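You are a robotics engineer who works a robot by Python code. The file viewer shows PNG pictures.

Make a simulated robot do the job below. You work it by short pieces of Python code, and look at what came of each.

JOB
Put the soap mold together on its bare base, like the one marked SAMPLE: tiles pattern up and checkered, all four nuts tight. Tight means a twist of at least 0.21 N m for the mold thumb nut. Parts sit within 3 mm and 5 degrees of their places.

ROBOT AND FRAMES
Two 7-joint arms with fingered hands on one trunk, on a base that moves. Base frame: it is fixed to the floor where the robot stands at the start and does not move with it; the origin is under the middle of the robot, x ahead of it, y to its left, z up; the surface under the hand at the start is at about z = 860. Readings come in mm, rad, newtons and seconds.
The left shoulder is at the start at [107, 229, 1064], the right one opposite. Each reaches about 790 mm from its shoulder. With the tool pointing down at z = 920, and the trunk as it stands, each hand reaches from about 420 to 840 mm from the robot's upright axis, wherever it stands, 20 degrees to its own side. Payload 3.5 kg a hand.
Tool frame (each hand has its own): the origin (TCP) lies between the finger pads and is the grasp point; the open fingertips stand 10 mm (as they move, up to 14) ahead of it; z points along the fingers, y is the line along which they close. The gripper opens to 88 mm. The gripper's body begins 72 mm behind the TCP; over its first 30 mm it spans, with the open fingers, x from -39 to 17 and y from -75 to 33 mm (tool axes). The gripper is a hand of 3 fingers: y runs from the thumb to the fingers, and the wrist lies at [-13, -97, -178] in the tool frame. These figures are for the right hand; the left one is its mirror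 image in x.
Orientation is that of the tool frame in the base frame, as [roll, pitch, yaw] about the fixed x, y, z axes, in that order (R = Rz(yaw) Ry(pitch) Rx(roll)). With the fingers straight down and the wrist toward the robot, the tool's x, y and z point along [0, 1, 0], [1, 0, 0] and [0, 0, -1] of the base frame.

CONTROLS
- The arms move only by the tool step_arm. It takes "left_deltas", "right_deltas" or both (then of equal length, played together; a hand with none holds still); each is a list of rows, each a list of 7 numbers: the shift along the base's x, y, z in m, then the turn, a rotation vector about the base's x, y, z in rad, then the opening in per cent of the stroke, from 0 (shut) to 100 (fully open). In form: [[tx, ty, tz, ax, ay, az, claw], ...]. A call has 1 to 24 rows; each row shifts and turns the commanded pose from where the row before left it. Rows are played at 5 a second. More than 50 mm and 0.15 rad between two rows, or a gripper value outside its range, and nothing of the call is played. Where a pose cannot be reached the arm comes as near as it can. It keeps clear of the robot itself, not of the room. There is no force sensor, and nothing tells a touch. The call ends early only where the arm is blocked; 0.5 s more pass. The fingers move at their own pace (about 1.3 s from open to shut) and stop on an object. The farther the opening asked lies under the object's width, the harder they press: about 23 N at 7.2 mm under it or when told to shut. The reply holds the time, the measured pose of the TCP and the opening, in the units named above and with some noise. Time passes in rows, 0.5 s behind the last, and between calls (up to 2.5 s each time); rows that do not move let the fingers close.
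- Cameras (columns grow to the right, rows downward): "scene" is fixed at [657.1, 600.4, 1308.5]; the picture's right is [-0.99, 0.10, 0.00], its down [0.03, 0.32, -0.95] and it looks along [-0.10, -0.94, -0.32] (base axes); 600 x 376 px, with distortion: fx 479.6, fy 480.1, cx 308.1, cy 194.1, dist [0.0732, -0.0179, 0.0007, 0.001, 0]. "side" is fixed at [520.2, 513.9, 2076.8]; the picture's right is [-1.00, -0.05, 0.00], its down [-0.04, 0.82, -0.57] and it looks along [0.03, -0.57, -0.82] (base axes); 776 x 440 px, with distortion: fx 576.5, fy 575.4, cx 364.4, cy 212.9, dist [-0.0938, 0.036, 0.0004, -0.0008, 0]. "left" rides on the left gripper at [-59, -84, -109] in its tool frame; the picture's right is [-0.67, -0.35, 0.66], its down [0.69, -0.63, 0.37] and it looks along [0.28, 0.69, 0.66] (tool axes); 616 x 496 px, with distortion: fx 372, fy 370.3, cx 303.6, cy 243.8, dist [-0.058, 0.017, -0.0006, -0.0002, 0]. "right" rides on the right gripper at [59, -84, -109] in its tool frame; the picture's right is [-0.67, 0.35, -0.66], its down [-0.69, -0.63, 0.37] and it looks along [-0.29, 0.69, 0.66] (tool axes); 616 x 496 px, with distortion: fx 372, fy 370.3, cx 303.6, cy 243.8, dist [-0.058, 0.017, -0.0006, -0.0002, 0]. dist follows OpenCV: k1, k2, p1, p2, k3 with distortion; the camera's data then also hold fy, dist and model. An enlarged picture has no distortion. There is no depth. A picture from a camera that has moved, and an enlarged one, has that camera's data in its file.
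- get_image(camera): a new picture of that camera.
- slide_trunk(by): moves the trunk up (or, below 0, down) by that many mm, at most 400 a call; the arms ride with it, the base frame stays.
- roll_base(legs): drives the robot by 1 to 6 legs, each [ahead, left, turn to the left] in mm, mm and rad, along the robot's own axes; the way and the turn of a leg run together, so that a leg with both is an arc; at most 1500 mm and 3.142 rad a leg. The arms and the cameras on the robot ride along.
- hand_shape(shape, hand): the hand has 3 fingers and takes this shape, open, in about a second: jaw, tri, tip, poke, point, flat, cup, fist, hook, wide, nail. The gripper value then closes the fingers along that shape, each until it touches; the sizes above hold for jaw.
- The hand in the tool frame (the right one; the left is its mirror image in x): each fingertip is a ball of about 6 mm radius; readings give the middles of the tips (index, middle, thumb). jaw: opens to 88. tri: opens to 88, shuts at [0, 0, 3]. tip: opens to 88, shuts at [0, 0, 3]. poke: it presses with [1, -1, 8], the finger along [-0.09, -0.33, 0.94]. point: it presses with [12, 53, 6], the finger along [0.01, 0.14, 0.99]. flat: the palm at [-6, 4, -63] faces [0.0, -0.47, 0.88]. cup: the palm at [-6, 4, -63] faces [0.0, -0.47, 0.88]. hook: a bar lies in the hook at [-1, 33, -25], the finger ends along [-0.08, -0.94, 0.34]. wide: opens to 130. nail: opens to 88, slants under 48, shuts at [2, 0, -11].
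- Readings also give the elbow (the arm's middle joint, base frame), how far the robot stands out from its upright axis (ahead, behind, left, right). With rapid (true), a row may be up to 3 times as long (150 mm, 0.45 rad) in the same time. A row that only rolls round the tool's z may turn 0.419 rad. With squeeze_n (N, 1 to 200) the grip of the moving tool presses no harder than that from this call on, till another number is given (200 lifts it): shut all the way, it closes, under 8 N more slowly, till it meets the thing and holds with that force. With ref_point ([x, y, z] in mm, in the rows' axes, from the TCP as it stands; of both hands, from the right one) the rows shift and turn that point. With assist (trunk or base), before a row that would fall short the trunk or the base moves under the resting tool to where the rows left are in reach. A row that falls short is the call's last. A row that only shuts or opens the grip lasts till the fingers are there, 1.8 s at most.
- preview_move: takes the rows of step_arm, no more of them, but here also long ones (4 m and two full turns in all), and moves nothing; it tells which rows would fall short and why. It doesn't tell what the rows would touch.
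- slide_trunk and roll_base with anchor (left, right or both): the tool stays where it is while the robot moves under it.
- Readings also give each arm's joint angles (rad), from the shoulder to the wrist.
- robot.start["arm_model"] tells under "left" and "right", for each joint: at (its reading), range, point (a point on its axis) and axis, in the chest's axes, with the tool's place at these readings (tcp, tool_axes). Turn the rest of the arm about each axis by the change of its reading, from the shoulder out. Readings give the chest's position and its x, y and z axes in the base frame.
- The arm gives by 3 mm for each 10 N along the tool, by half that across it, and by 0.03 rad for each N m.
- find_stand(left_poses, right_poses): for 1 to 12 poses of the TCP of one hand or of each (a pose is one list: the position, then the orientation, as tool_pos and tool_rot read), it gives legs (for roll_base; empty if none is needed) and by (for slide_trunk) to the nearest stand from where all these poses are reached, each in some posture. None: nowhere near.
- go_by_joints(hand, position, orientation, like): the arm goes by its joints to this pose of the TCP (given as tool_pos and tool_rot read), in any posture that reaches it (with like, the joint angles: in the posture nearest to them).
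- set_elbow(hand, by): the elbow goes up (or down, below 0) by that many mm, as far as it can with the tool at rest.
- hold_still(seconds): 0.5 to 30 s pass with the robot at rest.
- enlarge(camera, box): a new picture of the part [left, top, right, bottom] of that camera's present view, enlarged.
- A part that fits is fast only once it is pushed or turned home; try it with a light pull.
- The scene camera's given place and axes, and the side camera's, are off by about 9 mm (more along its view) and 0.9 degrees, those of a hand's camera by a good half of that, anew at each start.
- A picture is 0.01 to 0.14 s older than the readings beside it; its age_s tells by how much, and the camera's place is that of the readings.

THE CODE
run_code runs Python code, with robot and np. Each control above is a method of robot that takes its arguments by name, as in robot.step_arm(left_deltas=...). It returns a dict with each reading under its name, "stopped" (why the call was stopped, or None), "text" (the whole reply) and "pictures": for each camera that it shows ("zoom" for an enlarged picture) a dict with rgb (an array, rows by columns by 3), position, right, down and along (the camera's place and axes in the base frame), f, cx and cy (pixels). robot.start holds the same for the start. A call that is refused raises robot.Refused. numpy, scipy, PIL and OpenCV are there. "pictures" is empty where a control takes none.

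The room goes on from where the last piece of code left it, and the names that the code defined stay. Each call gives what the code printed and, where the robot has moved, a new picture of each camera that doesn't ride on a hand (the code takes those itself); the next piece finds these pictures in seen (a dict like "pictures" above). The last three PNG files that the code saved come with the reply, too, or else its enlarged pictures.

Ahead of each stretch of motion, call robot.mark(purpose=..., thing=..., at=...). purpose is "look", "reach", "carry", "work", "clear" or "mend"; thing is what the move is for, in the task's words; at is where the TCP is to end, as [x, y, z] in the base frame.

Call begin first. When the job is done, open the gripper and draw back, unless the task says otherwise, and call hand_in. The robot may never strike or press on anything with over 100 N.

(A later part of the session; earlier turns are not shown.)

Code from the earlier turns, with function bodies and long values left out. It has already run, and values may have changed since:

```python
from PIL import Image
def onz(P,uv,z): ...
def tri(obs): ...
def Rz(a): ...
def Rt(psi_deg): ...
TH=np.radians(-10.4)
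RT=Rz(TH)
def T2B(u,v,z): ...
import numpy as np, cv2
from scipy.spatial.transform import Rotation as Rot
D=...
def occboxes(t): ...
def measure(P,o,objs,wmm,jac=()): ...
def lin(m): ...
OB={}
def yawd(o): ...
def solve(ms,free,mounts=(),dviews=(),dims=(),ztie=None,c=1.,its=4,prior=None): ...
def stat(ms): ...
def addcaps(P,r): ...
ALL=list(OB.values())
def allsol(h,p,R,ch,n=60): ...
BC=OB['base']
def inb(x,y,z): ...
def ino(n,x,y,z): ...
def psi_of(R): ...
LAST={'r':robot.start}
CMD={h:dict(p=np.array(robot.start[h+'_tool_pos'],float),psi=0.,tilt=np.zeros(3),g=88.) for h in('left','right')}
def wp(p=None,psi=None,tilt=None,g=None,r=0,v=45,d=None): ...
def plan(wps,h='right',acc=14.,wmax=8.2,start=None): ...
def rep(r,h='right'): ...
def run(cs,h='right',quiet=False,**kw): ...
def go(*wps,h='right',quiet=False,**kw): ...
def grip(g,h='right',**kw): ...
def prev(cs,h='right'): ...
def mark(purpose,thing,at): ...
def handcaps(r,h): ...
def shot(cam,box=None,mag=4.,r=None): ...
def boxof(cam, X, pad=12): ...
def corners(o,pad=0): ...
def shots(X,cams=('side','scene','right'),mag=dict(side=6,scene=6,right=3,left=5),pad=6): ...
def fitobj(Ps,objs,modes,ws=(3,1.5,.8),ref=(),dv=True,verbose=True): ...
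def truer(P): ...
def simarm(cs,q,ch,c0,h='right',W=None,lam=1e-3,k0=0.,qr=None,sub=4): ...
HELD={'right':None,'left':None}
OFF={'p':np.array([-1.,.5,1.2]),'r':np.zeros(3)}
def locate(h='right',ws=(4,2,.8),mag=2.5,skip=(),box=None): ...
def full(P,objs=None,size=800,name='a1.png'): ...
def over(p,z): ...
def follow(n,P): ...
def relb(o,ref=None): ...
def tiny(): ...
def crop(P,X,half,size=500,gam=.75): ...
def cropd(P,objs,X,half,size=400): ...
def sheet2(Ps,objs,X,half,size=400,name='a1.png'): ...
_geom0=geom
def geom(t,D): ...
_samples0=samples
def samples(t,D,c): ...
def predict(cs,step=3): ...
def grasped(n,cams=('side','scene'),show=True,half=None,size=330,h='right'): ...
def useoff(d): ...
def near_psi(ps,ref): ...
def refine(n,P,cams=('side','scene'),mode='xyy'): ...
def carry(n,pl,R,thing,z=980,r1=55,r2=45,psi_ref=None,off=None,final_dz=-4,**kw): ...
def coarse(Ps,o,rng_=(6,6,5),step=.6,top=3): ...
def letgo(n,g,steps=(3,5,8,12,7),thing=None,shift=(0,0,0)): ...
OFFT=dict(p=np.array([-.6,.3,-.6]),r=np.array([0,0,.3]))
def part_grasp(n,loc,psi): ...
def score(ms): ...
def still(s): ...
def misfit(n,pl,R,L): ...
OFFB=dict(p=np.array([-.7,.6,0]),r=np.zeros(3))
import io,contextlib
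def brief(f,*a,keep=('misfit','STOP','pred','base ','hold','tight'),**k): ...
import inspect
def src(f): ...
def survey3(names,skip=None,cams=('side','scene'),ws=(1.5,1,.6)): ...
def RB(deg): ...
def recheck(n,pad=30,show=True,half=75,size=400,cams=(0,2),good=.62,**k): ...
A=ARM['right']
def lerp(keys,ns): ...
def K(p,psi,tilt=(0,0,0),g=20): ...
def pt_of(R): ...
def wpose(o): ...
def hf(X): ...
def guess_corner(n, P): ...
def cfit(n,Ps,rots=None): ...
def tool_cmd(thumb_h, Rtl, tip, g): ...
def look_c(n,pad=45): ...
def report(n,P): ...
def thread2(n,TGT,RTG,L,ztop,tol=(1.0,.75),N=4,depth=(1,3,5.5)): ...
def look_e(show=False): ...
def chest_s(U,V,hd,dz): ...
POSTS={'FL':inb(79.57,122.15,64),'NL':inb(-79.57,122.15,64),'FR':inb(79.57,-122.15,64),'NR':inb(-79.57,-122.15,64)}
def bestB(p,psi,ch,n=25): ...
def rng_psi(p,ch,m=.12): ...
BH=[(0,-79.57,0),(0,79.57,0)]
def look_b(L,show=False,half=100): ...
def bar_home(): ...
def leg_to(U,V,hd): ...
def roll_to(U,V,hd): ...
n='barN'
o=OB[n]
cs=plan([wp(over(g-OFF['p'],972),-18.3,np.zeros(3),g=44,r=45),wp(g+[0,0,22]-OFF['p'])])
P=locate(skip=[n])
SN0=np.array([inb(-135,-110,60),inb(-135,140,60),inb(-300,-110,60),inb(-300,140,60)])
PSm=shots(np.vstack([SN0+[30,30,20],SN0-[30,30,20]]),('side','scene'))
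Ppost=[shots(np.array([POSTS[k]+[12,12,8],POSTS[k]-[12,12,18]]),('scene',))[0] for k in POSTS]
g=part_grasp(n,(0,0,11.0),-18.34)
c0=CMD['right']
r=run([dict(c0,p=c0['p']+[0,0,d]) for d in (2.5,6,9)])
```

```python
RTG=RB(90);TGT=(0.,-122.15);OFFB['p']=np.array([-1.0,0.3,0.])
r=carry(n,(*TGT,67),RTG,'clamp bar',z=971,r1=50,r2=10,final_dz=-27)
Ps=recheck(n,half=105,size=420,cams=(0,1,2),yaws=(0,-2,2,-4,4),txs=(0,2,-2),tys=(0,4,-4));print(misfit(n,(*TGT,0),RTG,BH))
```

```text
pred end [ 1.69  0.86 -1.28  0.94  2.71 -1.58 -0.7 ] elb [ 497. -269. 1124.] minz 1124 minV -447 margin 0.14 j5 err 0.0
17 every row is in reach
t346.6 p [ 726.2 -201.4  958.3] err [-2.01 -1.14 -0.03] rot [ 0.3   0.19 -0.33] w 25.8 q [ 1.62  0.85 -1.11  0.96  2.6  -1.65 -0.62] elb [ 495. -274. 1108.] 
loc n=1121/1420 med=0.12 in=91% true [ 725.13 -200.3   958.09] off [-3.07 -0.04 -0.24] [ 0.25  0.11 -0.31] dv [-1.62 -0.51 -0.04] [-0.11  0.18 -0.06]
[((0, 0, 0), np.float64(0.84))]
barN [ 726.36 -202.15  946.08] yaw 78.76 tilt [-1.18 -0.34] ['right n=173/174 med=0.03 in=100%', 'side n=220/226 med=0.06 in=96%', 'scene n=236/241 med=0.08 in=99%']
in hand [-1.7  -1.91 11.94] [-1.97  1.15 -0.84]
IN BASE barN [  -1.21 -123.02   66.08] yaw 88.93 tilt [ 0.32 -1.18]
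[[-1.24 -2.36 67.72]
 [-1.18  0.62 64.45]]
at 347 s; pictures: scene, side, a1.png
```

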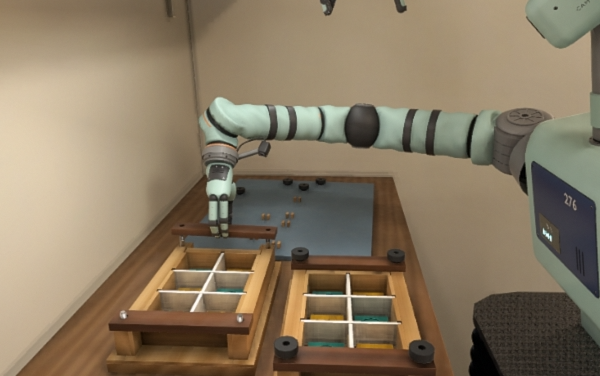

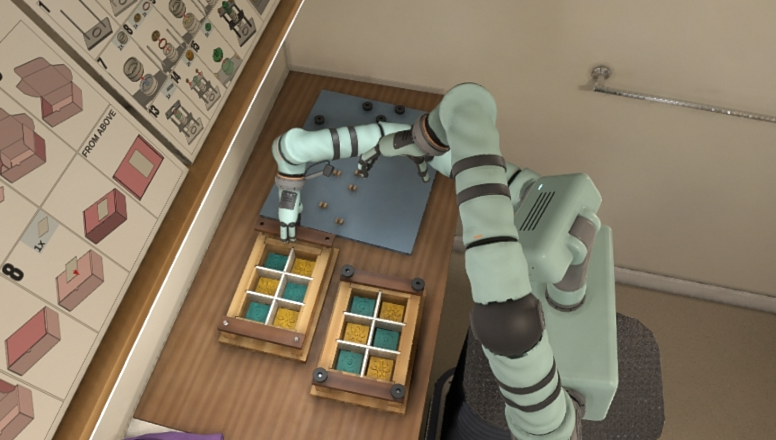

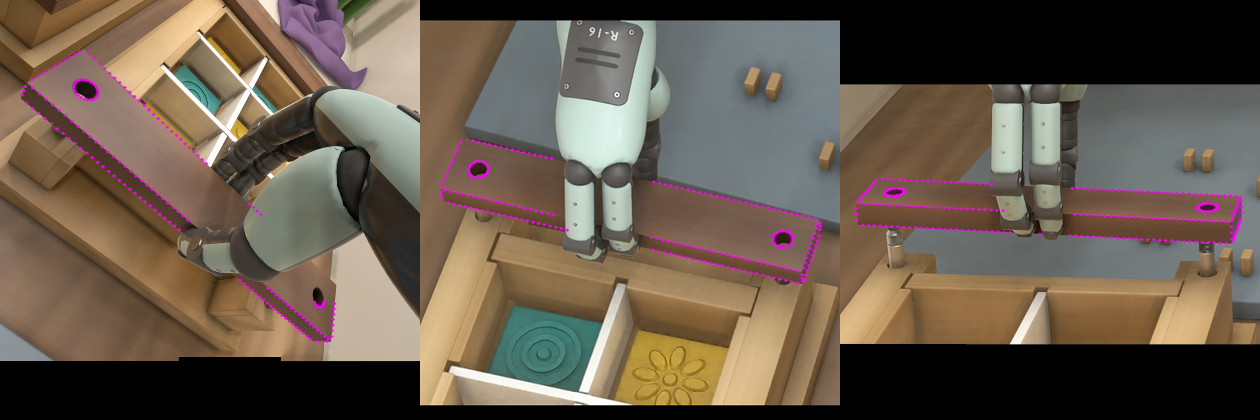

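```python
oe=OB['endL'];oe['R']=RB(-90.4);oe['p']=inb(0,-105.6,0.2);fitobj(Ps[:1],[oe],['full'],ws=(1.5,.8));print(relb(oe))
oe['R']=RB(-90.4);oe['p']=inb(0,-105.6,0.2);ms=fitobj(Ps,[oe],['full'],ws=(1,.6));print(relb(oe),score(ms))
ok,Ps=brief(thread2,n,TGT,RTG,BH,60,tol=(.9,.9),keep=('misfit','in hand','STOP'));print(ok)
```

```text
endL [ 730.69 -184.9   880.35] yaw -100.73 tilt [-0.01 -0.01] ['right n=33/34 med=0.06 in=94%']
(array([   0.01, -105.28,    0.35]), np.float64(-90.55840663134491), array([-0.01,  0.01]))
endL [ 730.49 -184.93  880.33] yaw -100.76 tilt [-0.05 -0.61] ['right n=32/34 med=0.06 in=100%', 'side n=136/149 med=0.07 in=85%', 'scene n=107/107 med=0.08 in=79%']
(array([  -0.19, -105.34,    0.33]), np.float64(-90.58624340216774), array([-0.61,  0.06])) 0.6712985169003794
in hand [-1.57 -1.82 11.73] [-0.41  0.61 -0.11]
misfit [ 0.19  1.31 61.08  0.28 -1.27 65.71] 0.80
in hand [-1.66 -1.78 11.79] [-0.34  0.64 -0.08]
misfit [ 0.06  0.31 61.7   0.06  0.4  61.52] 0.84
in hand [-1.64 -1.8  11.76] [-0.35  0.57 -0.07]
misfit [ 0.14 -0.08 55.44  0.14  0.05 55.73] 0.80
  last: ['t349.6 p [ 728.4 -199.3  948.1] err [-0.76  0.4   0.98] rot [ 0.18  0.52 -0.27] w 26.7 q [ 1.56  0.82 -1.    0.96  2.52 -1.68 -0.59] elb [ 498. -271. 1092.] '] ['in hand [-1.64 -1.8  11.76] [-0.35  0.57 -0.07]']
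True
at 350 s; pictures: scene, side, a1.png
```

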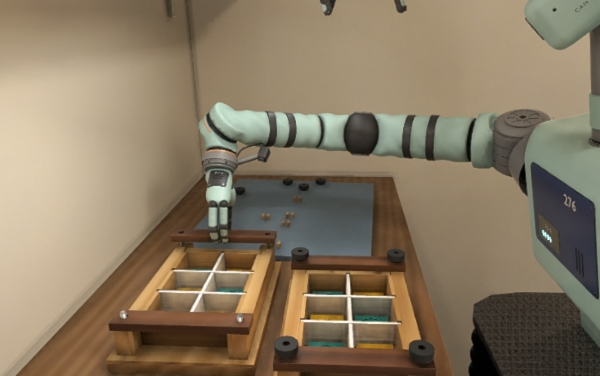

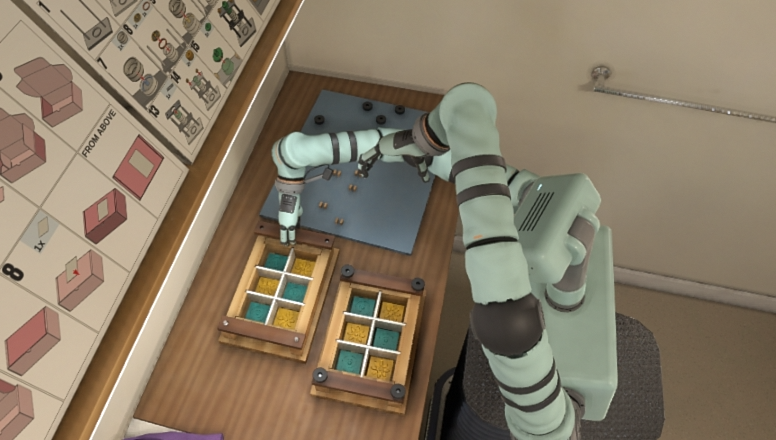

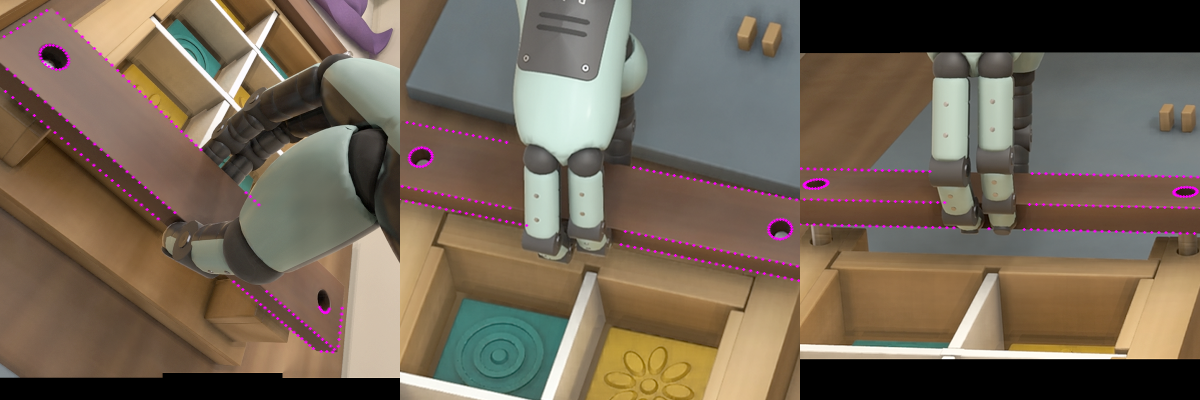

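```python
e=bar_home()
```

```text
corr [-0.13  0.08 -1.  ] 0.05 [-0.29 -0.05 -0.  ]
t350.8 p [ 726.  -199.   941.2] err [-3.03  0.62  0.28] rot [ 0.47  0.57 -0.32] w 26.7 q [ 1.55  0.81 -1.    0.96  2.51 -1.67 -0.6 ] elb [ 495. -272. 1086.] 
in hand [-1.62 -1.84 11.72] [-0.41  0.7  -0.09]
  last: [] ['in hand [-1.62 -1.84 11.72] [-0.41  0.7  -0.09]']
ends [-0.31  0.47 48.98 -0.31  0.53 49.14] 0.81
step [ 0.21 -0.51 -8.87] 0.02 [-0.18 -0.03 -0.  ]
t351.8 p [ 726.4 -200.6  931.1] err [-2.85 -0.47 -0.96] rot [ 0.1   0.11 -0.28] w 26.7 q [ 1.54  0.81 -1.    0.98  2.48 -1.65 -0.61] elb [ 494. -273. 1083.] 
in hand [-1.63 -1.89 11.58] [-0.01  0.84 -0.08]
  last: [] ['in hand [-1.63 -1.89 11.58] [-0.01  0.84 -0.08]']
ends [ 0.29 -0.92 40.34  0.29 -0.84 40.39] 0.76
at 352 s; pictures: scene, side, a1.png
```

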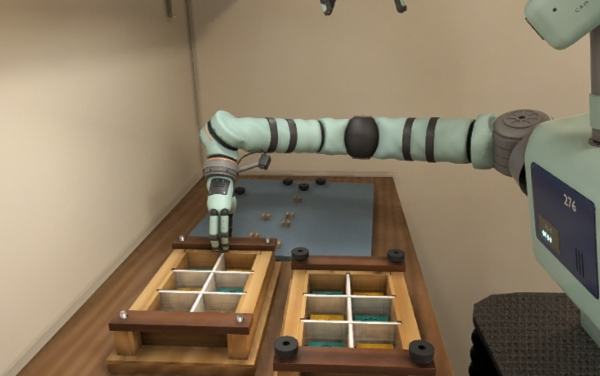

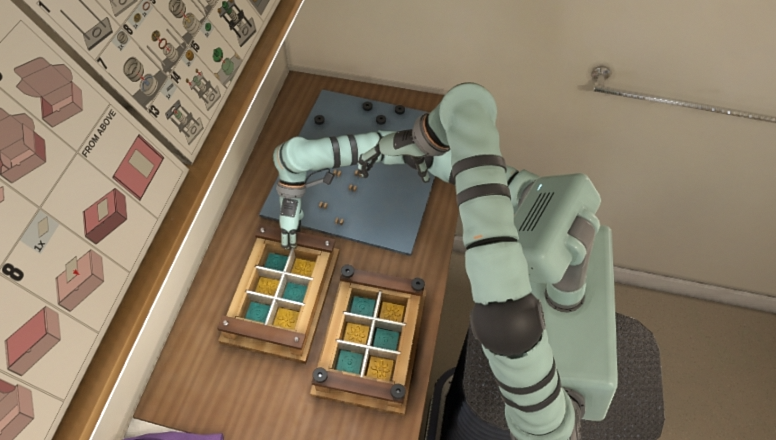

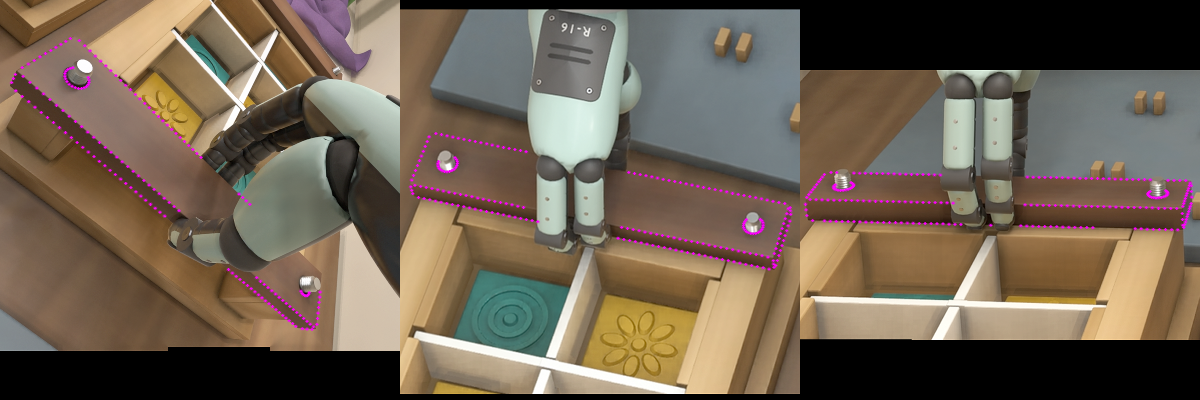

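```python
letgo(n,42,steps=(3,6,11,14,8),thing='clamp bar')
Ps=survey3(['barN','barF','endL','ldiv'],skip=['barN'])
Image.fromarray(np.hstack([crop(Q,POSTS[k]-[0,0,8],10,300)[0] for Q,k in zip(Ppost,POSTS)])).save('a1.png')
Image.fromarray(np.hstack([crop(Q,SN0.mean(0),150,650)[0] for Q in PSm])).save('a2.png')
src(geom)
```

```text
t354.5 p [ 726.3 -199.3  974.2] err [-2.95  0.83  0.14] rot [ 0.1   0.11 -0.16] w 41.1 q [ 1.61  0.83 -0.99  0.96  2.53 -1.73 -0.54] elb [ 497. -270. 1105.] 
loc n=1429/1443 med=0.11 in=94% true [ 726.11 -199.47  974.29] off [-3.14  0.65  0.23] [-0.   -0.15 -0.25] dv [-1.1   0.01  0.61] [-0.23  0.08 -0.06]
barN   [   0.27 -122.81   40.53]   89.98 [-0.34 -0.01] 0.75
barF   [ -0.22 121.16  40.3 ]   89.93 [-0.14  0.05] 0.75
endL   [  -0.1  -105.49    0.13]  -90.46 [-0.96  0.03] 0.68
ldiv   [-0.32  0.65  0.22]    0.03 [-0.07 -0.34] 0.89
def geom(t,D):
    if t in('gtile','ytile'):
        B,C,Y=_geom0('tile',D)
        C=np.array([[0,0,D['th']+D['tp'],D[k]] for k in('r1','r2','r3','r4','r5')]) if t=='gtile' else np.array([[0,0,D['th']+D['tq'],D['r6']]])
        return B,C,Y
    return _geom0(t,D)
at 354 s; pictures: scene, side, a1.png, a2.png
```

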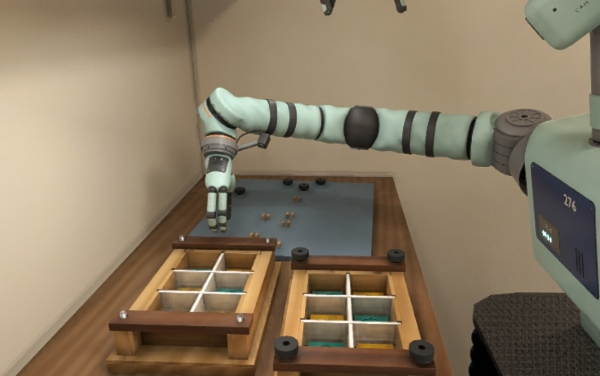

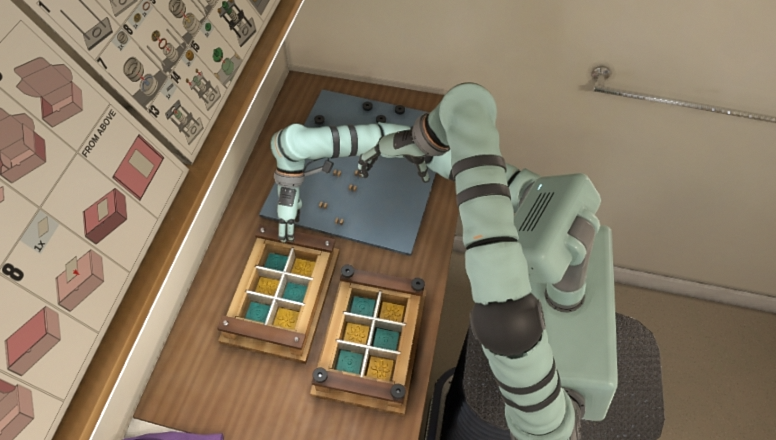

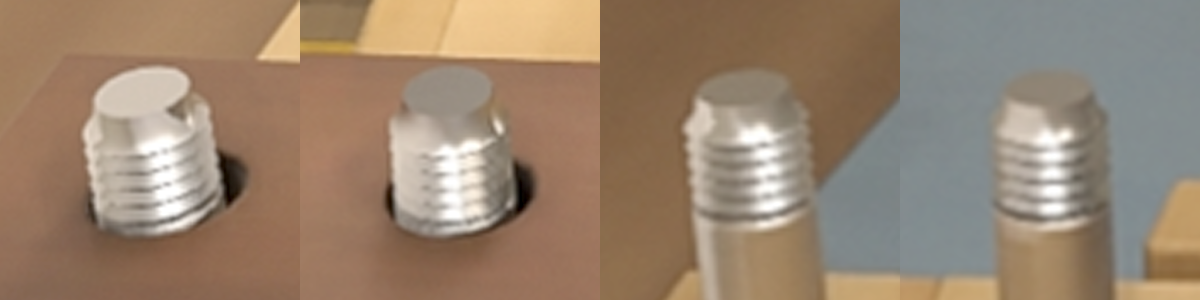

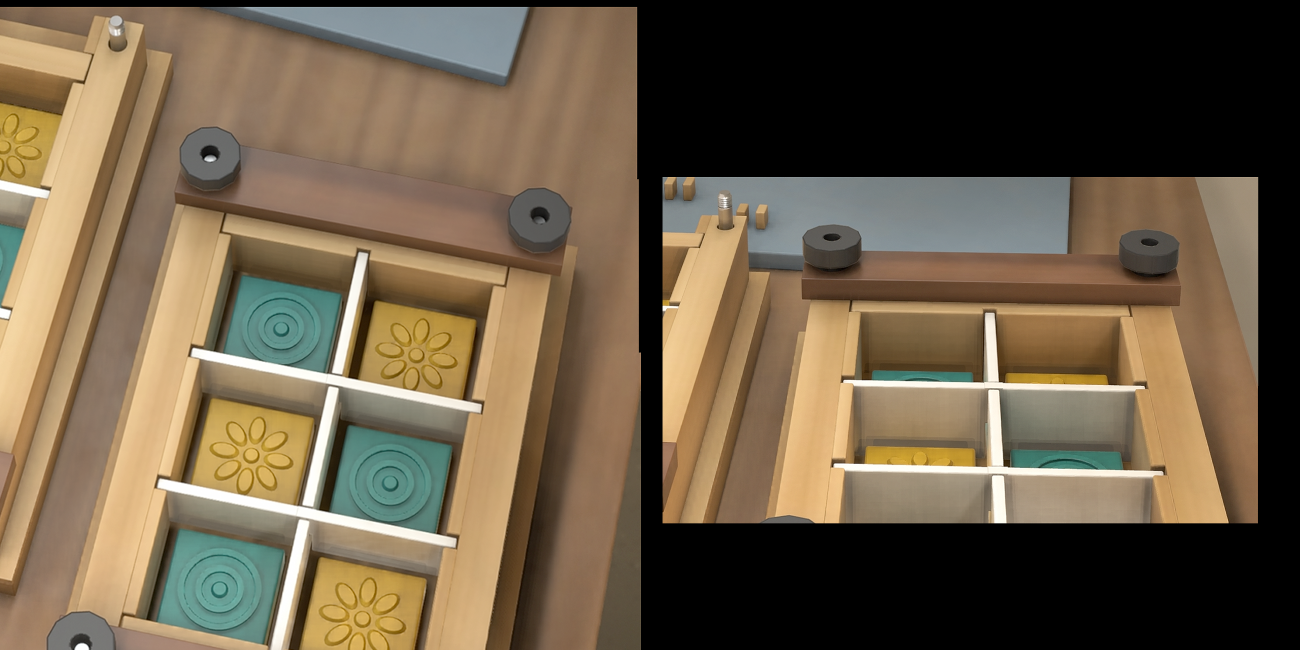

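```python
ia=crop(PSm[0],SN0.mean(0),150,650)[1];ib=crop(PSm[1],SN0.mean(0),150,650)[1]
X=tri([(PSm[0],ia((210,153))),(PSm[1],ib((832-650,237)))]);print('sample FR nut top',BC['R'].T@(X-BC['p']),np.linalg.norm((X-POSTS['NR'])[:2]))
X2=onz(PSm[0],ia((82,643)),X[2]);print('sample FL nut top',BC['R'].T@(X2-BC['p']),np.linalg.norm((X2-POSTS['NL'])[:2]))
SNUT=[X,X2]
def sweep(p,ch,psi0=10,m=.1,ez=1000):
    # min-norm tracking from a good middle posture, both ways
    Q,E,mg=allsol('right',p,Rt(psi0),ch,40);s=(Q[:,5]<0)&(Q[:,2]<-.2)&(E[:,2]>1050)
    if not s.any(): return None
    q0=Q[s][np.linalg.norm(Q[s]-[1.75,.9,-1.4,1.3,2.,-1.4,1.],axis=1).argmin()];res=[]
    for sg in(-1,1):
        cs=[K(p,psi0+sg*7.5*k) for k in range(1,22)];out=simarm(cs,q0,ch,K(p,psi0),sub=2);last=psi0
        for c,(q,e,er) in zip(cs,out):
            if np.minimum(q-A.rng[:,0],A.rng[:,1]-q)[[0,1,2,5,6]].min()<m or q[3]<.35 or er>.3 or e[2]<ez: break
            last=c['psi']
        res.append(last)
    return tuple(res)
for st in[(117,70,1.8,50),(115,70,12.7,50),(115,70,12.7,0),(115,70,12.7,-40),(115,110,12.7,0),(115,110,12.7,-40),(115,150,12.7,-40),(105,110,20,-40)]:
    c=chest_s(*st);print(st,{k:sweep(p,c) for k,p in POSTS.items()},[sweep(ino(k,0,0,13),c,-45) for k in('n1','n2','n3','n4')])
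```

```text
sample FR nut top [-144.85  -56.57   67.49] 92.53624440249114
sample FL nut top [-150.29  187.08   67.49] 96.00522023782923
(117, 70, 1.8, 50) {'FL': None, 'NL': (-65.0, 115.0), 'FR': (-72.5, 55.0), 'NR': (-57.5, 122.5)} [(-45, -45), (-112.5, -7.5), (-150.0, 30.0), (-157.5, 22.5)]
(115, 70, 12.7, 50) {'FL': (-35.0, 55.0), 'NL': (-50.0, 145.0), 'FR': (-102.5, 77.5), 'NR': (-50.0, 122.5)} [(-82.5, -22.5), (-120.0, 0.0), (-142.5, -7.5), (-165.0, -15.0)]
(115, 70, 12.7, 0) {'FL': (-42.5, 62.5), 'NL': (-50.0, 137.5), 'FR': (-87.5, 85.0), 'NR': (-50.0, 107.5)} [(-97.5, -7.5), (-135.0, -22.5), (-135.0, 7.5), (-150.0, 7.5)]
(115, 70, 12.7, -40) {'FL': (-50.0, 70.0), 'NL': (-50.0, 130.0), 'FR': (-87.5, 92.5), 'NR': (-50.0, 100.0)} [(-105.0, 0.0), (-135.0, -7.5), (-135.0, 22.5), (-150.0, 15.0)]
(115, 110, 12.7, 0) {'FL': (-57.5, 70.0), 'NL': (-50.0, 137.5), 'FR': (-95.0, 85.0), 'NR': (-57.5, 100.0)} [(-75.0, -30.0), (-112.5, -15.0), (-157.5, -7.5), (-157.5, -15.0)]
(115, 110, 12.7, -40) {'FL': (-65.0, 77.5), 'NL': (-42.5, 130.0), 'FR': (-87.5, 92.5), 'NR': (-50.0, 92.5)} [(-90.0, -22.5), (-120.0, -30.0), (-150.0, 7.5), (-157.5, 0.0)]
(115, 150, 12.7, -40) {'FL': (-72.5, 85.0), 'NL': (-42.5, 122.5), 'FR': (-87.5, 85.0), 'NR': (-57.5, 85.0)} [None, (-97.5, -45), (-142.5, -7.5), (-142.5, -22.5)]
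(105, 110, 20, -40) {'FL': (-80.0, 92.5), 'NL': (-42.5, 122.5), 'FR': (-80.0, 92.5), 'NR': (-50.0, 77.5)} [(-82.5, -30.0), (-112.5, -37.5), (-157.5, 7.5), (-150.0, -45)]
at 354 s; pictures: none, as the robot has not moved
```

```python
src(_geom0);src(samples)
OFFT['p']=np.array([-1.6,0.1,0.]);n='n3';o=OB[n];useoff(OFFT)
def nut_grasp(n,psi,h=13.3): return OB[n]['p']+[0,0,h]+Rt(psi)@[0.5,1.0,0]
g=nut_grasp(n,-10);mark('reach','thumb nut',g)
cs=plan([wp(over(g-OFF['p'],972),-10,np.zeros(3),g=42,r=45),wp(g+[0,0,22]-OFF['p'])]);predict(cs);assert prev(cs)
r=run(cs);P=locate(skip=[n]);Ps=refine(n,P);sheet2(Ps,[o],o['p']+[0,0,8],35,400)
```

```text
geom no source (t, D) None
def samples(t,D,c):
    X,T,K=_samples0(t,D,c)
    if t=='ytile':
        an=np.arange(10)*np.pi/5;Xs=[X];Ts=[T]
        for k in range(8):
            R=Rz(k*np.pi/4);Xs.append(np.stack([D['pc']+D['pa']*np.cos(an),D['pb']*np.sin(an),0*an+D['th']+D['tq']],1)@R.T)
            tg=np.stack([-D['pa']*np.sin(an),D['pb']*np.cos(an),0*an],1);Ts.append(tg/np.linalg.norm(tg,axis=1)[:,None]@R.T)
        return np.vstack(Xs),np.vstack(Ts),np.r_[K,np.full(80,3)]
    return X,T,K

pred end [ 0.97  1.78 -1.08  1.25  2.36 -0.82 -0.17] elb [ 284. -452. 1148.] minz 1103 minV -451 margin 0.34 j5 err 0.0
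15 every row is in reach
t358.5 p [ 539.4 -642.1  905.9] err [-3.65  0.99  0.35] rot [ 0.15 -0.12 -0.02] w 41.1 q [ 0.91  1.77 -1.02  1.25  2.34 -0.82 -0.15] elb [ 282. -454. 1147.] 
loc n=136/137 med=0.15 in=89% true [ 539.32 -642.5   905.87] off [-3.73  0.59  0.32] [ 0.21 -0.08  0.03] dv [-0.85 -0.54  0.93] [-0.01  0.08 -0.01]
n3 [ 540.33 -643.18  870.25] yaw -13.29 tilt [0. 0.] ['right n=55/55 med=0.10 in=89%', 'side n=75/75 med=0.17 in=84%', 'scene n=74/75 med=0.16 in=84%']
at 359 s; pictures: scene, side, a1.png
```

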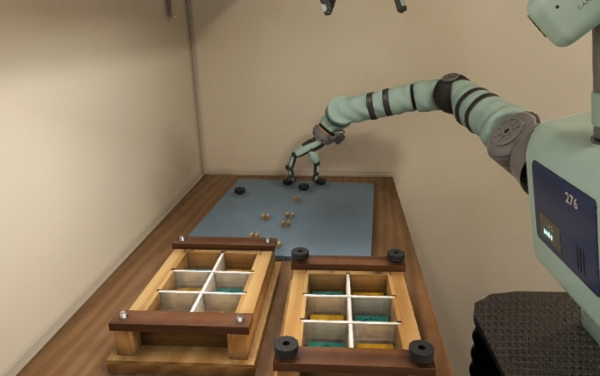

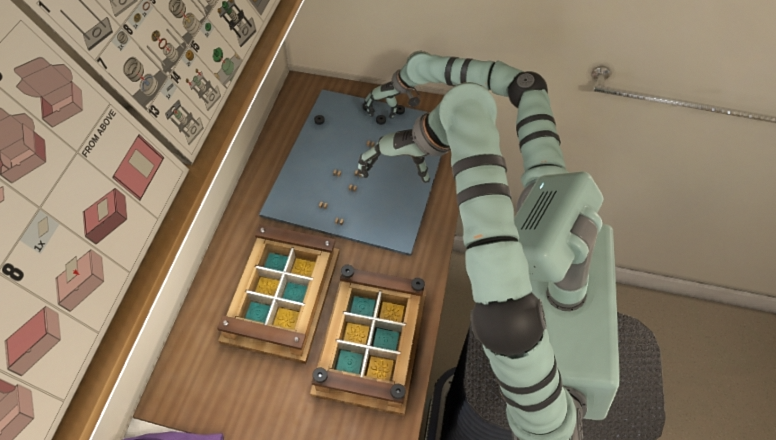

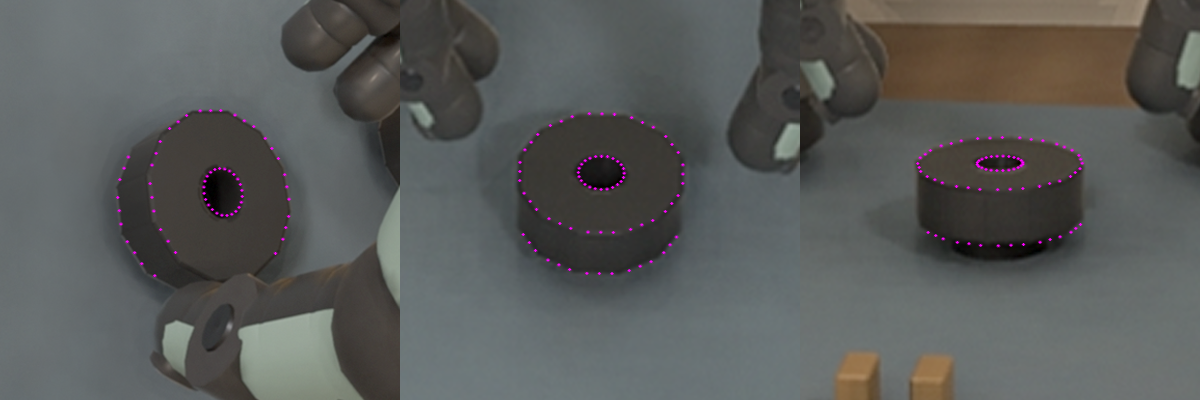

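```python
def nfit(n,Ps,rng_=(3,3,3),tilt=True):
    o=OB[n];p0,R0=o['p'].copy(),o['R'].copy();best=None
    for d in coarse(Ps,o,rng_)+[np.zeros(3)]:
        o['p']=p0+d;o['R']=R0.copy()
        try: ms=fitobj(Ps,[o],['full'],ws=(1.5,.9,.5),verbose=False)
        except Exception as e: continue
        s=score(ms)
        if best is None or s>best[0]: best=(s,o['p'].copy(),o['R'].copy(),ms)
    o['score'],o['p'],R,ms=best;z=R[:,2];ax=np.cross([0,0,1.],z)
    o['R']=Rot.from_rotvec(ax/max(np.linalg.norm(ax),1e-9)*np.arccos(min(1,z[2]))).as_matrix();return ms
def nlook(n,post=None,held=True,show=False,half=32,name='a1.png'):
    o=OB[n];P=locate(skip=[n])
    if held and HELD['right']==n: follow(n,P)
    Ps=[P]+shots(corners(o,22),('side','scene'));rt=truer(P)
    for Q in Ps: addcaps(Q,rt)
    ms=nfit(n,Ps);o['hand']=(P['tR'].T@(o['p']-P['tp']),P['tR'].T@o['R'])
    s='nut %s sc %.2f n=%s inhand %s tilt(tool) %s'%(n,o['score'],[sum(len(lin(m)[0]) for m in ms if m['P'] is Q) for Q in Ps],o['hand'][0],np.degrees(o['hand'][1][:2,2]))
    if post: s+=' | rel post %s tilt %s'%(BC['R'].T@(o['p']-POSTS[post]+[0,0,64]),np.degrees((BC['R'].T@o['R'][:,2])[:2]))
    print(s)
    if show: Image.fromarray(np.hstack([cropd(Q,[o],o['p']+[0,0,7],half,400) for Q in Ps])).save(name)
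    else: tiny()
    return Ps
g=nut_grasp(n,-10);mark('reach','thumb nut',g)
r=go(wp(g-OFF['p'],-10-OFF['r'][2],g=37,v=14));r=grip(19,squeeze_n=8);r=still(0.6);print(r['right_fingertips'])
Ps=nlook(n,held=False,show=True);HELD['right']=n
```

```text
t359.6 p [ 542.2 -641.6  883.6] err [-2.93  1.85  0.37] rot [ 0.15 -0.12  0.01] w 35.7 q [ 0.96  1.75 -1.12  1.24  2.35 -0.76 -0.2 ] elb [ 287. -452. 1143.] 
t360.9 p [ 542.4 -641.8  883.2] err [-2.73  1.65 -0.03] rot [ 0.15 -0.12  0.01] w 24.6 q [ 0.96  1.75 -1.12  1.24  2.36 -0.76 -0.21] elb [ 288. -453. 1138.] 
t361.5 p [ 542.4 -641.9  883.2] err [-2.73  1.55 -0.03] rot [ 0.15 -0.12  0.01] w 24.6 q [ 0.96  1.75 -1.12  1.24  2.36 -0.76 -0.21] elb [ 288. -453. 1138.] 
[[5.1, 17.3, 4.1], [-9.6, 16.6, 2.4], [0.4, -19.7, 1.7]]
loc n=125/125 med=0.14 in=90% true [ 541.83 -642.91  883.18] off [-3.3   0.54 -0.05] [ 0.24 -0.04  0.13] dv [-0.74  0.29 -0.05] [ 0.11 -0.05 -0.01]
nut n3 sc 0.61 n=[37, 59, 59] inhand [-0.79 -0.22 12.15] tilt(tool) [1.7  0.68]
at 361 s; pictures: scene, side, a1.png
```

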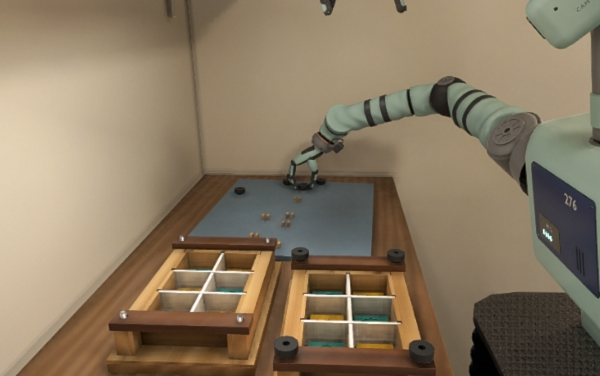

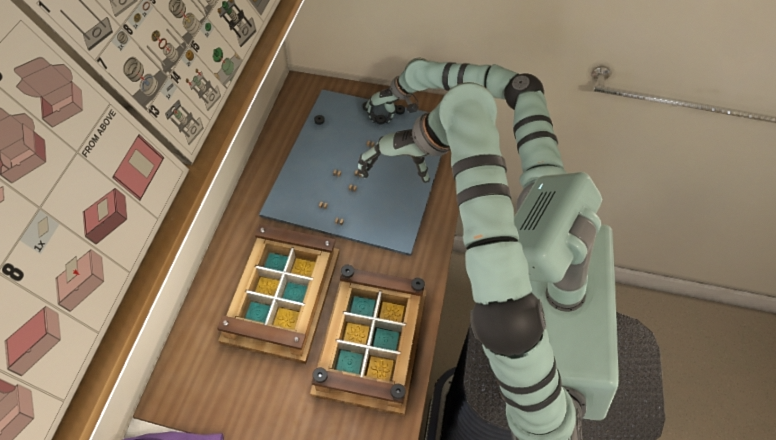

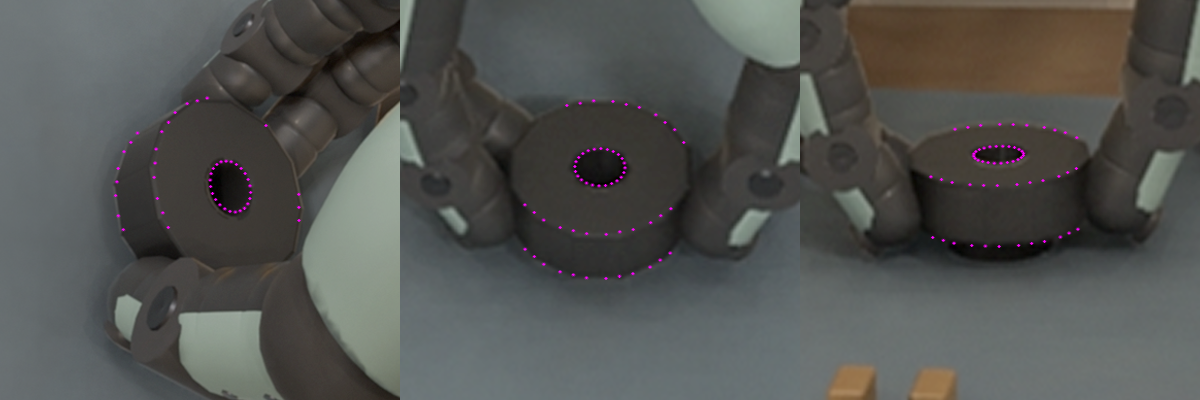

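```python
def nut_cmd(n,post,zb,psi,hand=None,lvl=True):
    # command for the held nut's bottom centre over the post at height zb, axis upright
    hp,hR=hand or OB[n]['hand'];R=Rt(psi)
    if lvl:
        z=R@hR[:,2];ax=np.cross(z,[0,0,1.]);R=Rot.from_rotvec(ax).as_matrix()@R
    pt=POSTS[post]+[0,0,zb-64]-R@hp;Rcm=Rot.from_rotvec(-np.radians(OFF['r']*[1,1,0])).as_matrix()@R
    ps,tl=pt_of(Rcm);return K(pt-OFF['p'],near_psi(ps,psi),tl,CMD['right']['g'])
def nut_carry(n,post,psi,zh=66):
    useoff(OFFB);c=nut_cmd(n,post,zh,psi,lvl=False);mark('carry','thumb nut',POSTS[post]+[0,0,6])
    cs=plan([wp(over(CMD['right']['p'],971),r=50),wp(over(c['p'],971),c['psi'],c['tilt'],r=10),wp(c['p'])]);predict(cs);assert prev(cs)
    return run(cs)
OFFB['p']=np.array([-2.5,0.5,0.]);OFFB['r']=np.array([.15,.1,0.])
r=nut_carry(n,'NR',112);Ps=nlook(n,'NR',show=True)
```

```text
pred end [ 1.57  0.89 -1.04  1.19  2.8  -2.   -0.75] elb [ 489. -289. 1100.] minz 1100 minV -451 margin 0.04 j5 err 0.0
20 every row is in reach
t365.8 p [ 650.3 -188.   958.9] err [-0.77  0.04  0.75] rot [-0.09  0.31 -0.37] w 23.6 q [ 1.56  0.89 -1.02  1.2   2.79 -2.02 -0.73] elb [ 486. -292. 1096.] 
loc n=431/457 med=0.07 in=93% true [ 648.87 -188.1   958.42] off [-2.21 -0.06  0.27] [-0.2   0.33 -0.35] dv [-0.94 -0.56  0.93] [-0.06 -0.08 -0.11]
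nut n3 sc 0.70 n=[37, 0, 12] inhand [-0.87 -0.47 12.09] tilt(tool) [4.04 0.98] | rel post [ 0.56 -0.75 66.33] tilt [-3.78 -0.91]
at 366 s; pictures: scene, side, a1.png
```

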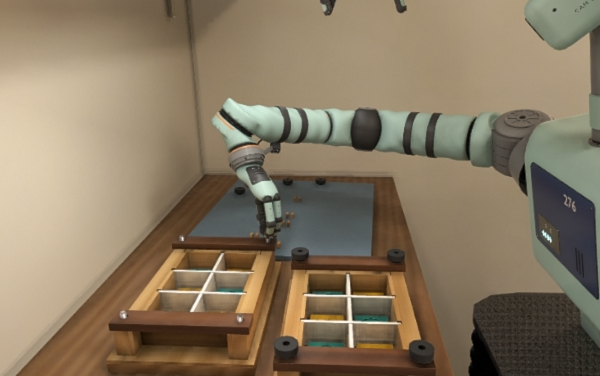

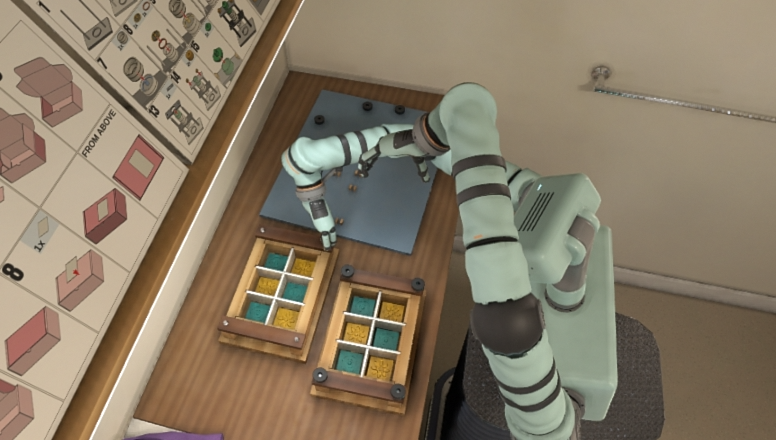

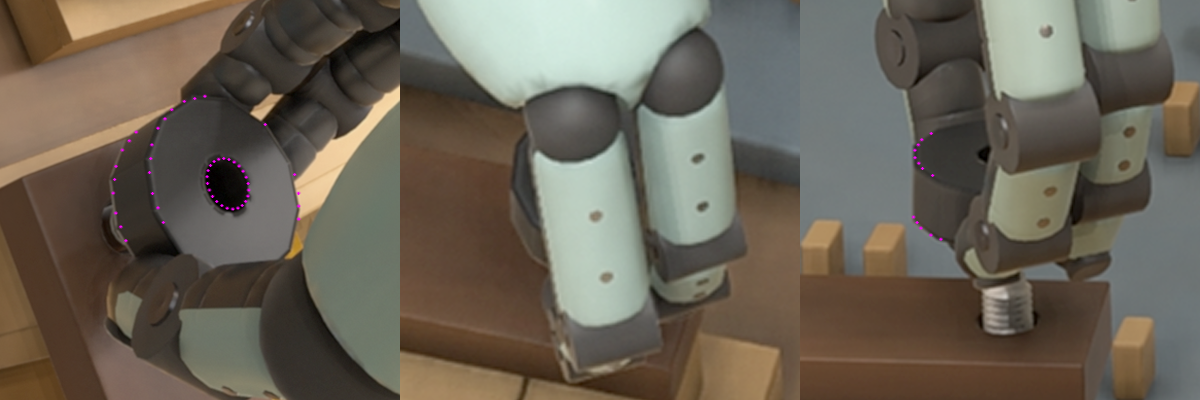

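```python
X,T,Kk=_samples0('nut',D,np.array([100,0,100.]));print(np.unique(Kk,return_counts=True),X[Kk>=0][:,2].round(1)[::5])
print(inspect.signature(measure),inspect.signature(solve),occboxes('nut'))
Pz=shot('right',boxof('right',corners(o,4),10),6)
Pt=shots(np.vstack([corners(OB[k],6) for k in('n2','n4')]),('side','scene'))
Image.fromarray(np.hstack([crop(Pz,o['p']+[0,0,8],21,600,.55)[0],crop(Pt[0],OB['n4']['p']+[0,0,8],21,450,.55)[0].repeat(1,0)[:450].copy().tolist() and np.pad(crop(Pt[0],OB['n4']['p']+[0,0,8],21,450,.55)[0],((0,150),(0,0),(0,0))),np.pad(crop(Pt[1],OB['n4']['p']+[0,0,8],21,450,.55)[0],((0,150),(0,0),(0,0)))])).save('a1.png')
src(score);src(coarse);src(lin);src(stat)
```

```text
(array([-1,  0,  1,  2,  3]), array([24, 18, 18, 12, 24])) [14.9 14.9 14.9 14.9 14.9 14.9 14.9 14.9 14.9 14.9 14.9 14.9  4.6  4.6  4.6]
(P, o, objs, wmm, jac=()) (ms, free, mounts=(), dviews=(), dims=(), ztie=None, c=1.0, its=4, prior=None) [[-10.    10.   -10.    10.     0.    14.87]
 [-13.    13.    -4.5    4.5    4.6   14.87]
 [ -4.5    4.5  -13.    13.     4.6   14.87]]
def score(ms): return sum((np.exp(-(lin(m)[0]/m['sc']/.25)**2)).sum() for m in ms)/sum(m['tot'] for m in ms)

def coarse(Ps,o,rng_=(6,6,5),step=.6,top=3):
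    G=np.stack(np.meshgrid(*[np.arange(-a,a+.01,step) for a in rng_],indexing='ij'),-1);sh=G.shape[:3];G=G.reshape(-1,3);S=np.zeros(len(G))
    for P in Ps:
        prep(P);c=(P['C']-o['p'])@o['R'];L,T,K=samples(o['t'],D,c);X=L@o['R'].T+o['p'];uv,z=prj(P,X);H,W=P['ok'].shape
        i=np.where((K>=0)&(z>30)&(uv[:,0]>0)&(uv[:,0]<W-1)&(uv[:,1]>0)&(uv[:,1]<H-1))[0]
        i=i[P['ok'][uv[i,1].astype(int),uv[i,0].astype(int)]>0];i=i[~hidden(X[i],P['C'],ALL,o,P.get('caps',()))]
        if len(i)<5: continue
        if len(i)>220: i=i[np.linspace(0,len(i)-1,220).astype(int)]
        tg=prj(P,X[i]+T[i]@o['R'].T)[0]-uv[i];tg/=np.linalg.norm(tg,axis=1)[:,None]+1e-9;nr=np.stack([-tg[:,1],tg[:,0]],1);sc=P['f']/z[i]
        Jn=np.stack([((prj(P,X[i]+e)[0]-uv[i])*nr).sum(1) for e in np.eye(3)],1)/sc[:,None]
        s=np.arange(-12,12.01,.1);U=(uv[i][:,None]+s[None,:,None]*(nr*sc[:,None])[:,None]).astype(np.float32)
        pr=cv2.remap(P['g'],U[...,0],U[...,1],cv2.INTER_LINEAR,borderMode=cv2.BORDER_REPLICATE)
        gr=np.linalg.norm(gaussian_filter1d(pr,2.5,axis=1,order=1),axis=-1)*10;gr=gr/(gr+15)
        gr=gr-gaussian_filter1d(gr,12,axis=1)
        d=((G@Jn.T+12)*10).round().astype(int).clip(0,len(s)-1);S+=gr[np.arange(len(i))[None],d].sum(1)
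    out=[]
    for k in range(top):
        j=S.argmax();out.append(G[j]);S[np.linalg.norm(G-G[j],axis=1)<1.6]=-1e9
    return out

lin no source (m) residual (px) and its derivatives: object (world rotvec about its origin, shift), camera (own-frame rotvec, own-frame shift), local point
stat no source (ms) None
at 366 s; pictures: a1.png
```

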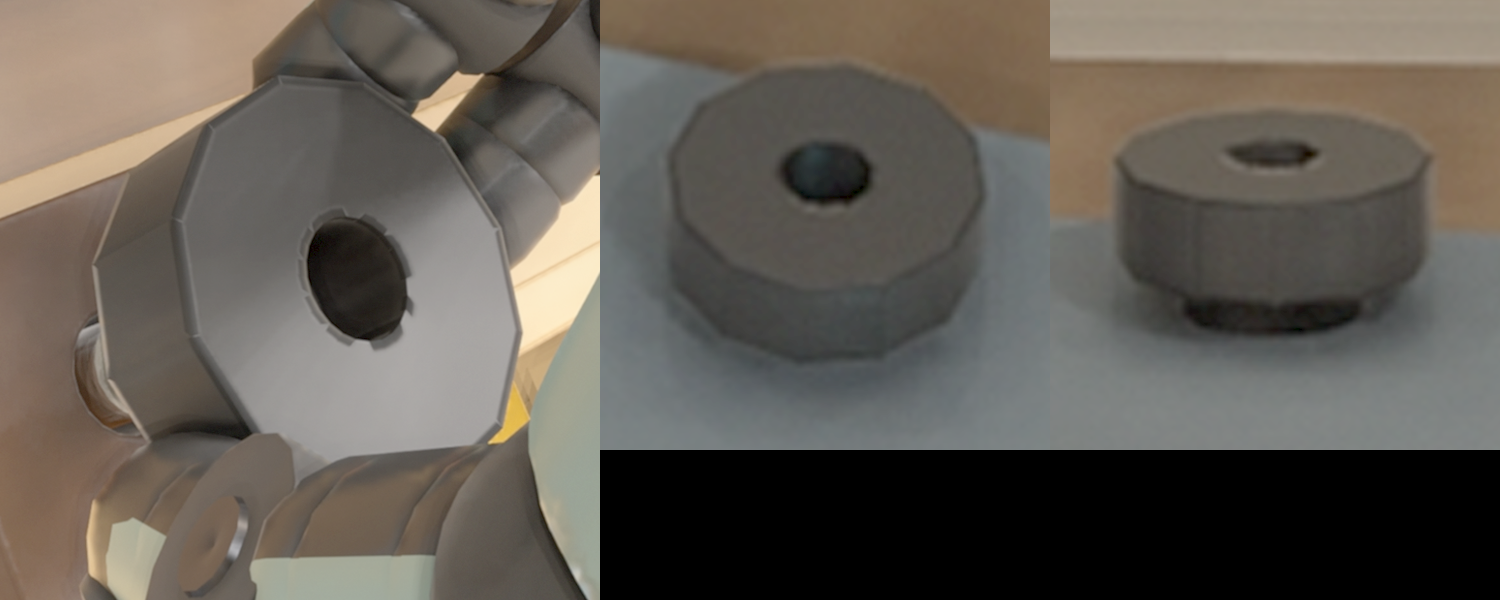

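```python
_samples1=samples if '_samples1' not in globals() else _samples1
D.setdefault('nR',14.95);D.setdefault('nB',4.2)
def samples(t,D,c):
    if t!='nut': return _samples1(t,D,c)
    an=np.arange(13)*np.pi/6;V=np.stack([np.cos(an),np.sin(an),0*an],1)*D['nR'];X=[];T=[];Kk=[]
    nm=np.stack([np.cos(an[:12]+np.pi/12),np.sin(an[:12]+np.pi/12),np.zeros(12)],1);face=((c-V[:12])*nm).sum(1)/np.linalg.norm(c)
    for i in range(12):
        e=V[i+1]-V[i];e=e/np.linalg.norm(e)
        for s in(.15,.38,.62,.85):
            p=V[i]*(1-s)+V[i+1]*s
            X.append(p+[0,0,D['nh']]);T.append(e);Kk.append(0)
            X.append(p+[0,0,D['nk']]);T.append(e);Kk.append(0 if face[i]>.12 else -1)
        for s in(.2,.5,.8):
            X.append(V[i]+[0,0,D['nk']+s*(D['nh']-D['nk'])]);T.append([0,0,1.]);Kk.append(0 if face[i]*face[i-1]<0 else -1)
    for a in np.arange(20)*np.pi/10:
        X.append([D['nB']*np.cos(a),D['nB']*np.sin(a),D['nh']-.2]);T.append([-np.sin(a),np.cos(a),0]);Kk.append(3)
    return np.array(X,float),np.array(T,float),np.array(Kk)
def nfit(n,Ps,rng_=(2.4,2.4,2.4),mode='full',phases=(0,5,10,15,20,25),search=True):
    o=OB[n];p0,R0=o['p'].copy(),o['R'].copy();best=None
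    st=(coarse(Ps,o,rng_,.6,1) if search else [])+[np.zeros(3)]
    for d in st:
      for ph in phases:
        o['p']=p0+d;o['R']=R0@Rz(np.radians(ph))
        try: ms=fitobj(Ps,[o],[mode],ws=(1.2,.7,.4),verbose=False)
        except Exception as e: continue
        s=score(ms)
        if best is None or s>best[0]: best=(s,o['p'].copy(),o['R'].copy(),ms)
    o['score'],o['p'],o['R'],ms=best;return ms
for Q in Pt: Q['caps']=[]
for k in('n2','n4'):
    ms=nfit(k,Pt,mode='xyy',search=False);print(k,OB[k]['p'],yawd(OB[k])%30,OB[k]['score'])
for it in range(3):
    ms=[m for Q in Pt for k in('n2','n4') for m in [measure(Q,OB[k],ALL,.6,jac=('nR','nh','nk','nB'))] if m]
    solve(ms,[(OB['n2'],'xyy'),(OB['n4'],'xyy')],dims=('nR','nh','nk','nB'),c=.3);print([round(D[k],2) for k in('nR','nh','nk','nB')],score(ms))
Ps[0]['caps']=[c_ for c_ in Ps[0]['caps']]
ms=nfit(n,Ps);P=Ps[0];print(o['score'],P['tR'].T@(o['p']-P['tp']),np.degrees((P['tR'].T@o['R'])[:2,2]),yawd(o)%30)
Image.fromarray(np.hstack([cropd(Ps[0],[o],o['p']+[0,0,8],21,500),cropd(Pt[0],[OB['n4']],OB['n4']['p']+[0,0,8],21,500)])).save('a1.png')
```

```text
n2 [ 582.31 -695.19  870.25] 13.902799556157131 0.44535853028434913
n4 [ 487.77 -685.88  870.25] 7.248094385764092 0.3601705433555834
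[np.float64(14.78), np.float64(15.04), np.float64(5.15), np.float64(4.2)] 0.5289527269314687
[np.float64(14.74), np.float64(15.06), np.float64(5.27), np.float64(4.2)] 0.5446963450686327
[np.float64(14.73), np.float64(15.05), np.float64(5.27), np.float64(4.2)] 0.5454851447131067
0.8479151695398875 [-0.42 -1.18 12.53] [1.78 1.98] 15.200954121507346
at 366 s; pictures: a1.png
```

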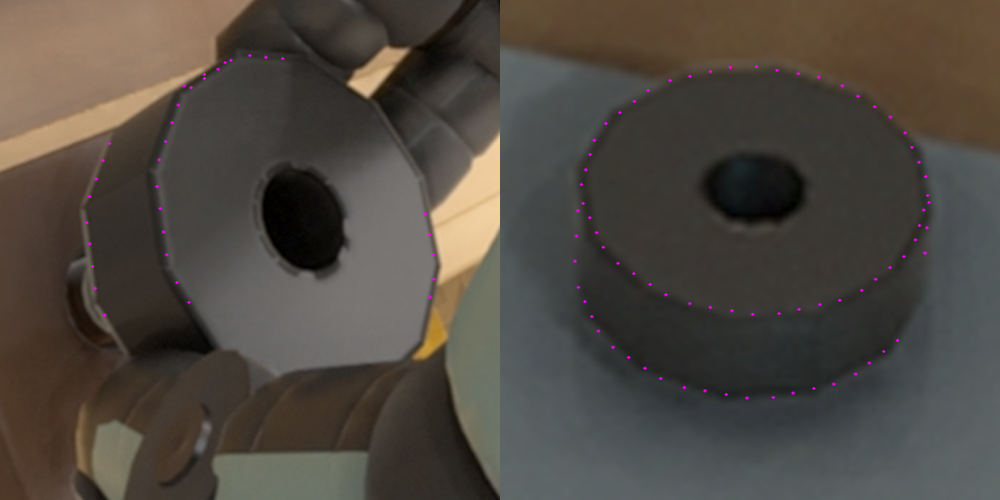

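```python
D.update(nR=14.85,nh=14.87,nk=5.1,nB=4.2)
_s2=samples
def samples(t,D,c):
    X,T,Kk=_s2(t,D,c)
    if t=='nut': X[-20:,2]=D['nh']+.02
    return X,T,Kk
def nshots(n,P):
    o=OB[n];Pz=shot('right',boxof('right',corners(o,5),8),5)
    for k in('dv','R','C'): Pz[k]=P[k].copy()
    Ps=[Pz]+shots(corners(o,12),('side','scene'));rt=truer(P)
    for Q in Ps: addcaps(Q,rt)
    cs,p,R=handcaps(rt,'right');Pz['caps']=[(c,r*.8) for c,r in cs[30:39]]
    for Q in Ps[1:]: Q['caps']=[(c,r*(.85 if r<13 else 1)) for c,r in Q['caps']]
    return Ps
def nlook(n,post=None,held=True,show=False,half=24,name='a1.png',mode='full',quiet=False):
    o=OB[n];P=brief(locate,skip=[n],keep=()) if False else None
    with contextlib.redirect_stdout(io.StringIO()): P=locate(skip=[n])
    if held and HELD['right']==n: follow(n,P)
    Ps=nshots(n,P);ms=nfit(n,Ps,mode=mode);o['hand']=(P['tR'].T@(o['p']-P['tp']),P['tR'].T@o['R']);LAST['P']=P
    ph=yawd(o);s='nut %s sc %.2f n=%s inhand %s tilt(tool) %s phase %.1f in-hand phase %.1f off %s'%(n,o['score'],[sum(len(lin(m)[0]) for m in ms if m['P'] is Q) for Q in Ps],o['hand'][0],np.degrees(o['hand'][1][:2,2]).round(1),ph%30,(ph-psi_of(P['tR']))%30,OFF['p'])
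    if post: s+='\n    rel post %s tilt %s'%(BC['R'].T@(o['p']-POSTS[post]+[0,0,64]),np.degrees((BC['R'].T@o['R'][:,2])[:2]).round(1))
    if not quiet: print(s)
    if show: Image.fromarray(np.hstack([cropd(Q,[o],o['p']+[0,0,7],half,400) for Q in Ps])).save(name)
    else: tiny()
    return Ps
Ps=nlook(n,'NR',show=True)
```

```text
nut n3 sc 0.78 n=[64, 5, 23] inhand [-0.38 -0.8  12.19] tilt(tool) [1.6 1.3] phase 14.9 in-hand phase 23.2 off [-2.2  -0.06  0.27]
    rel post [ 0.32 -1.3  66.24] tilt [-1.8  0.7]
at 366 s; pictures: a1.png
```

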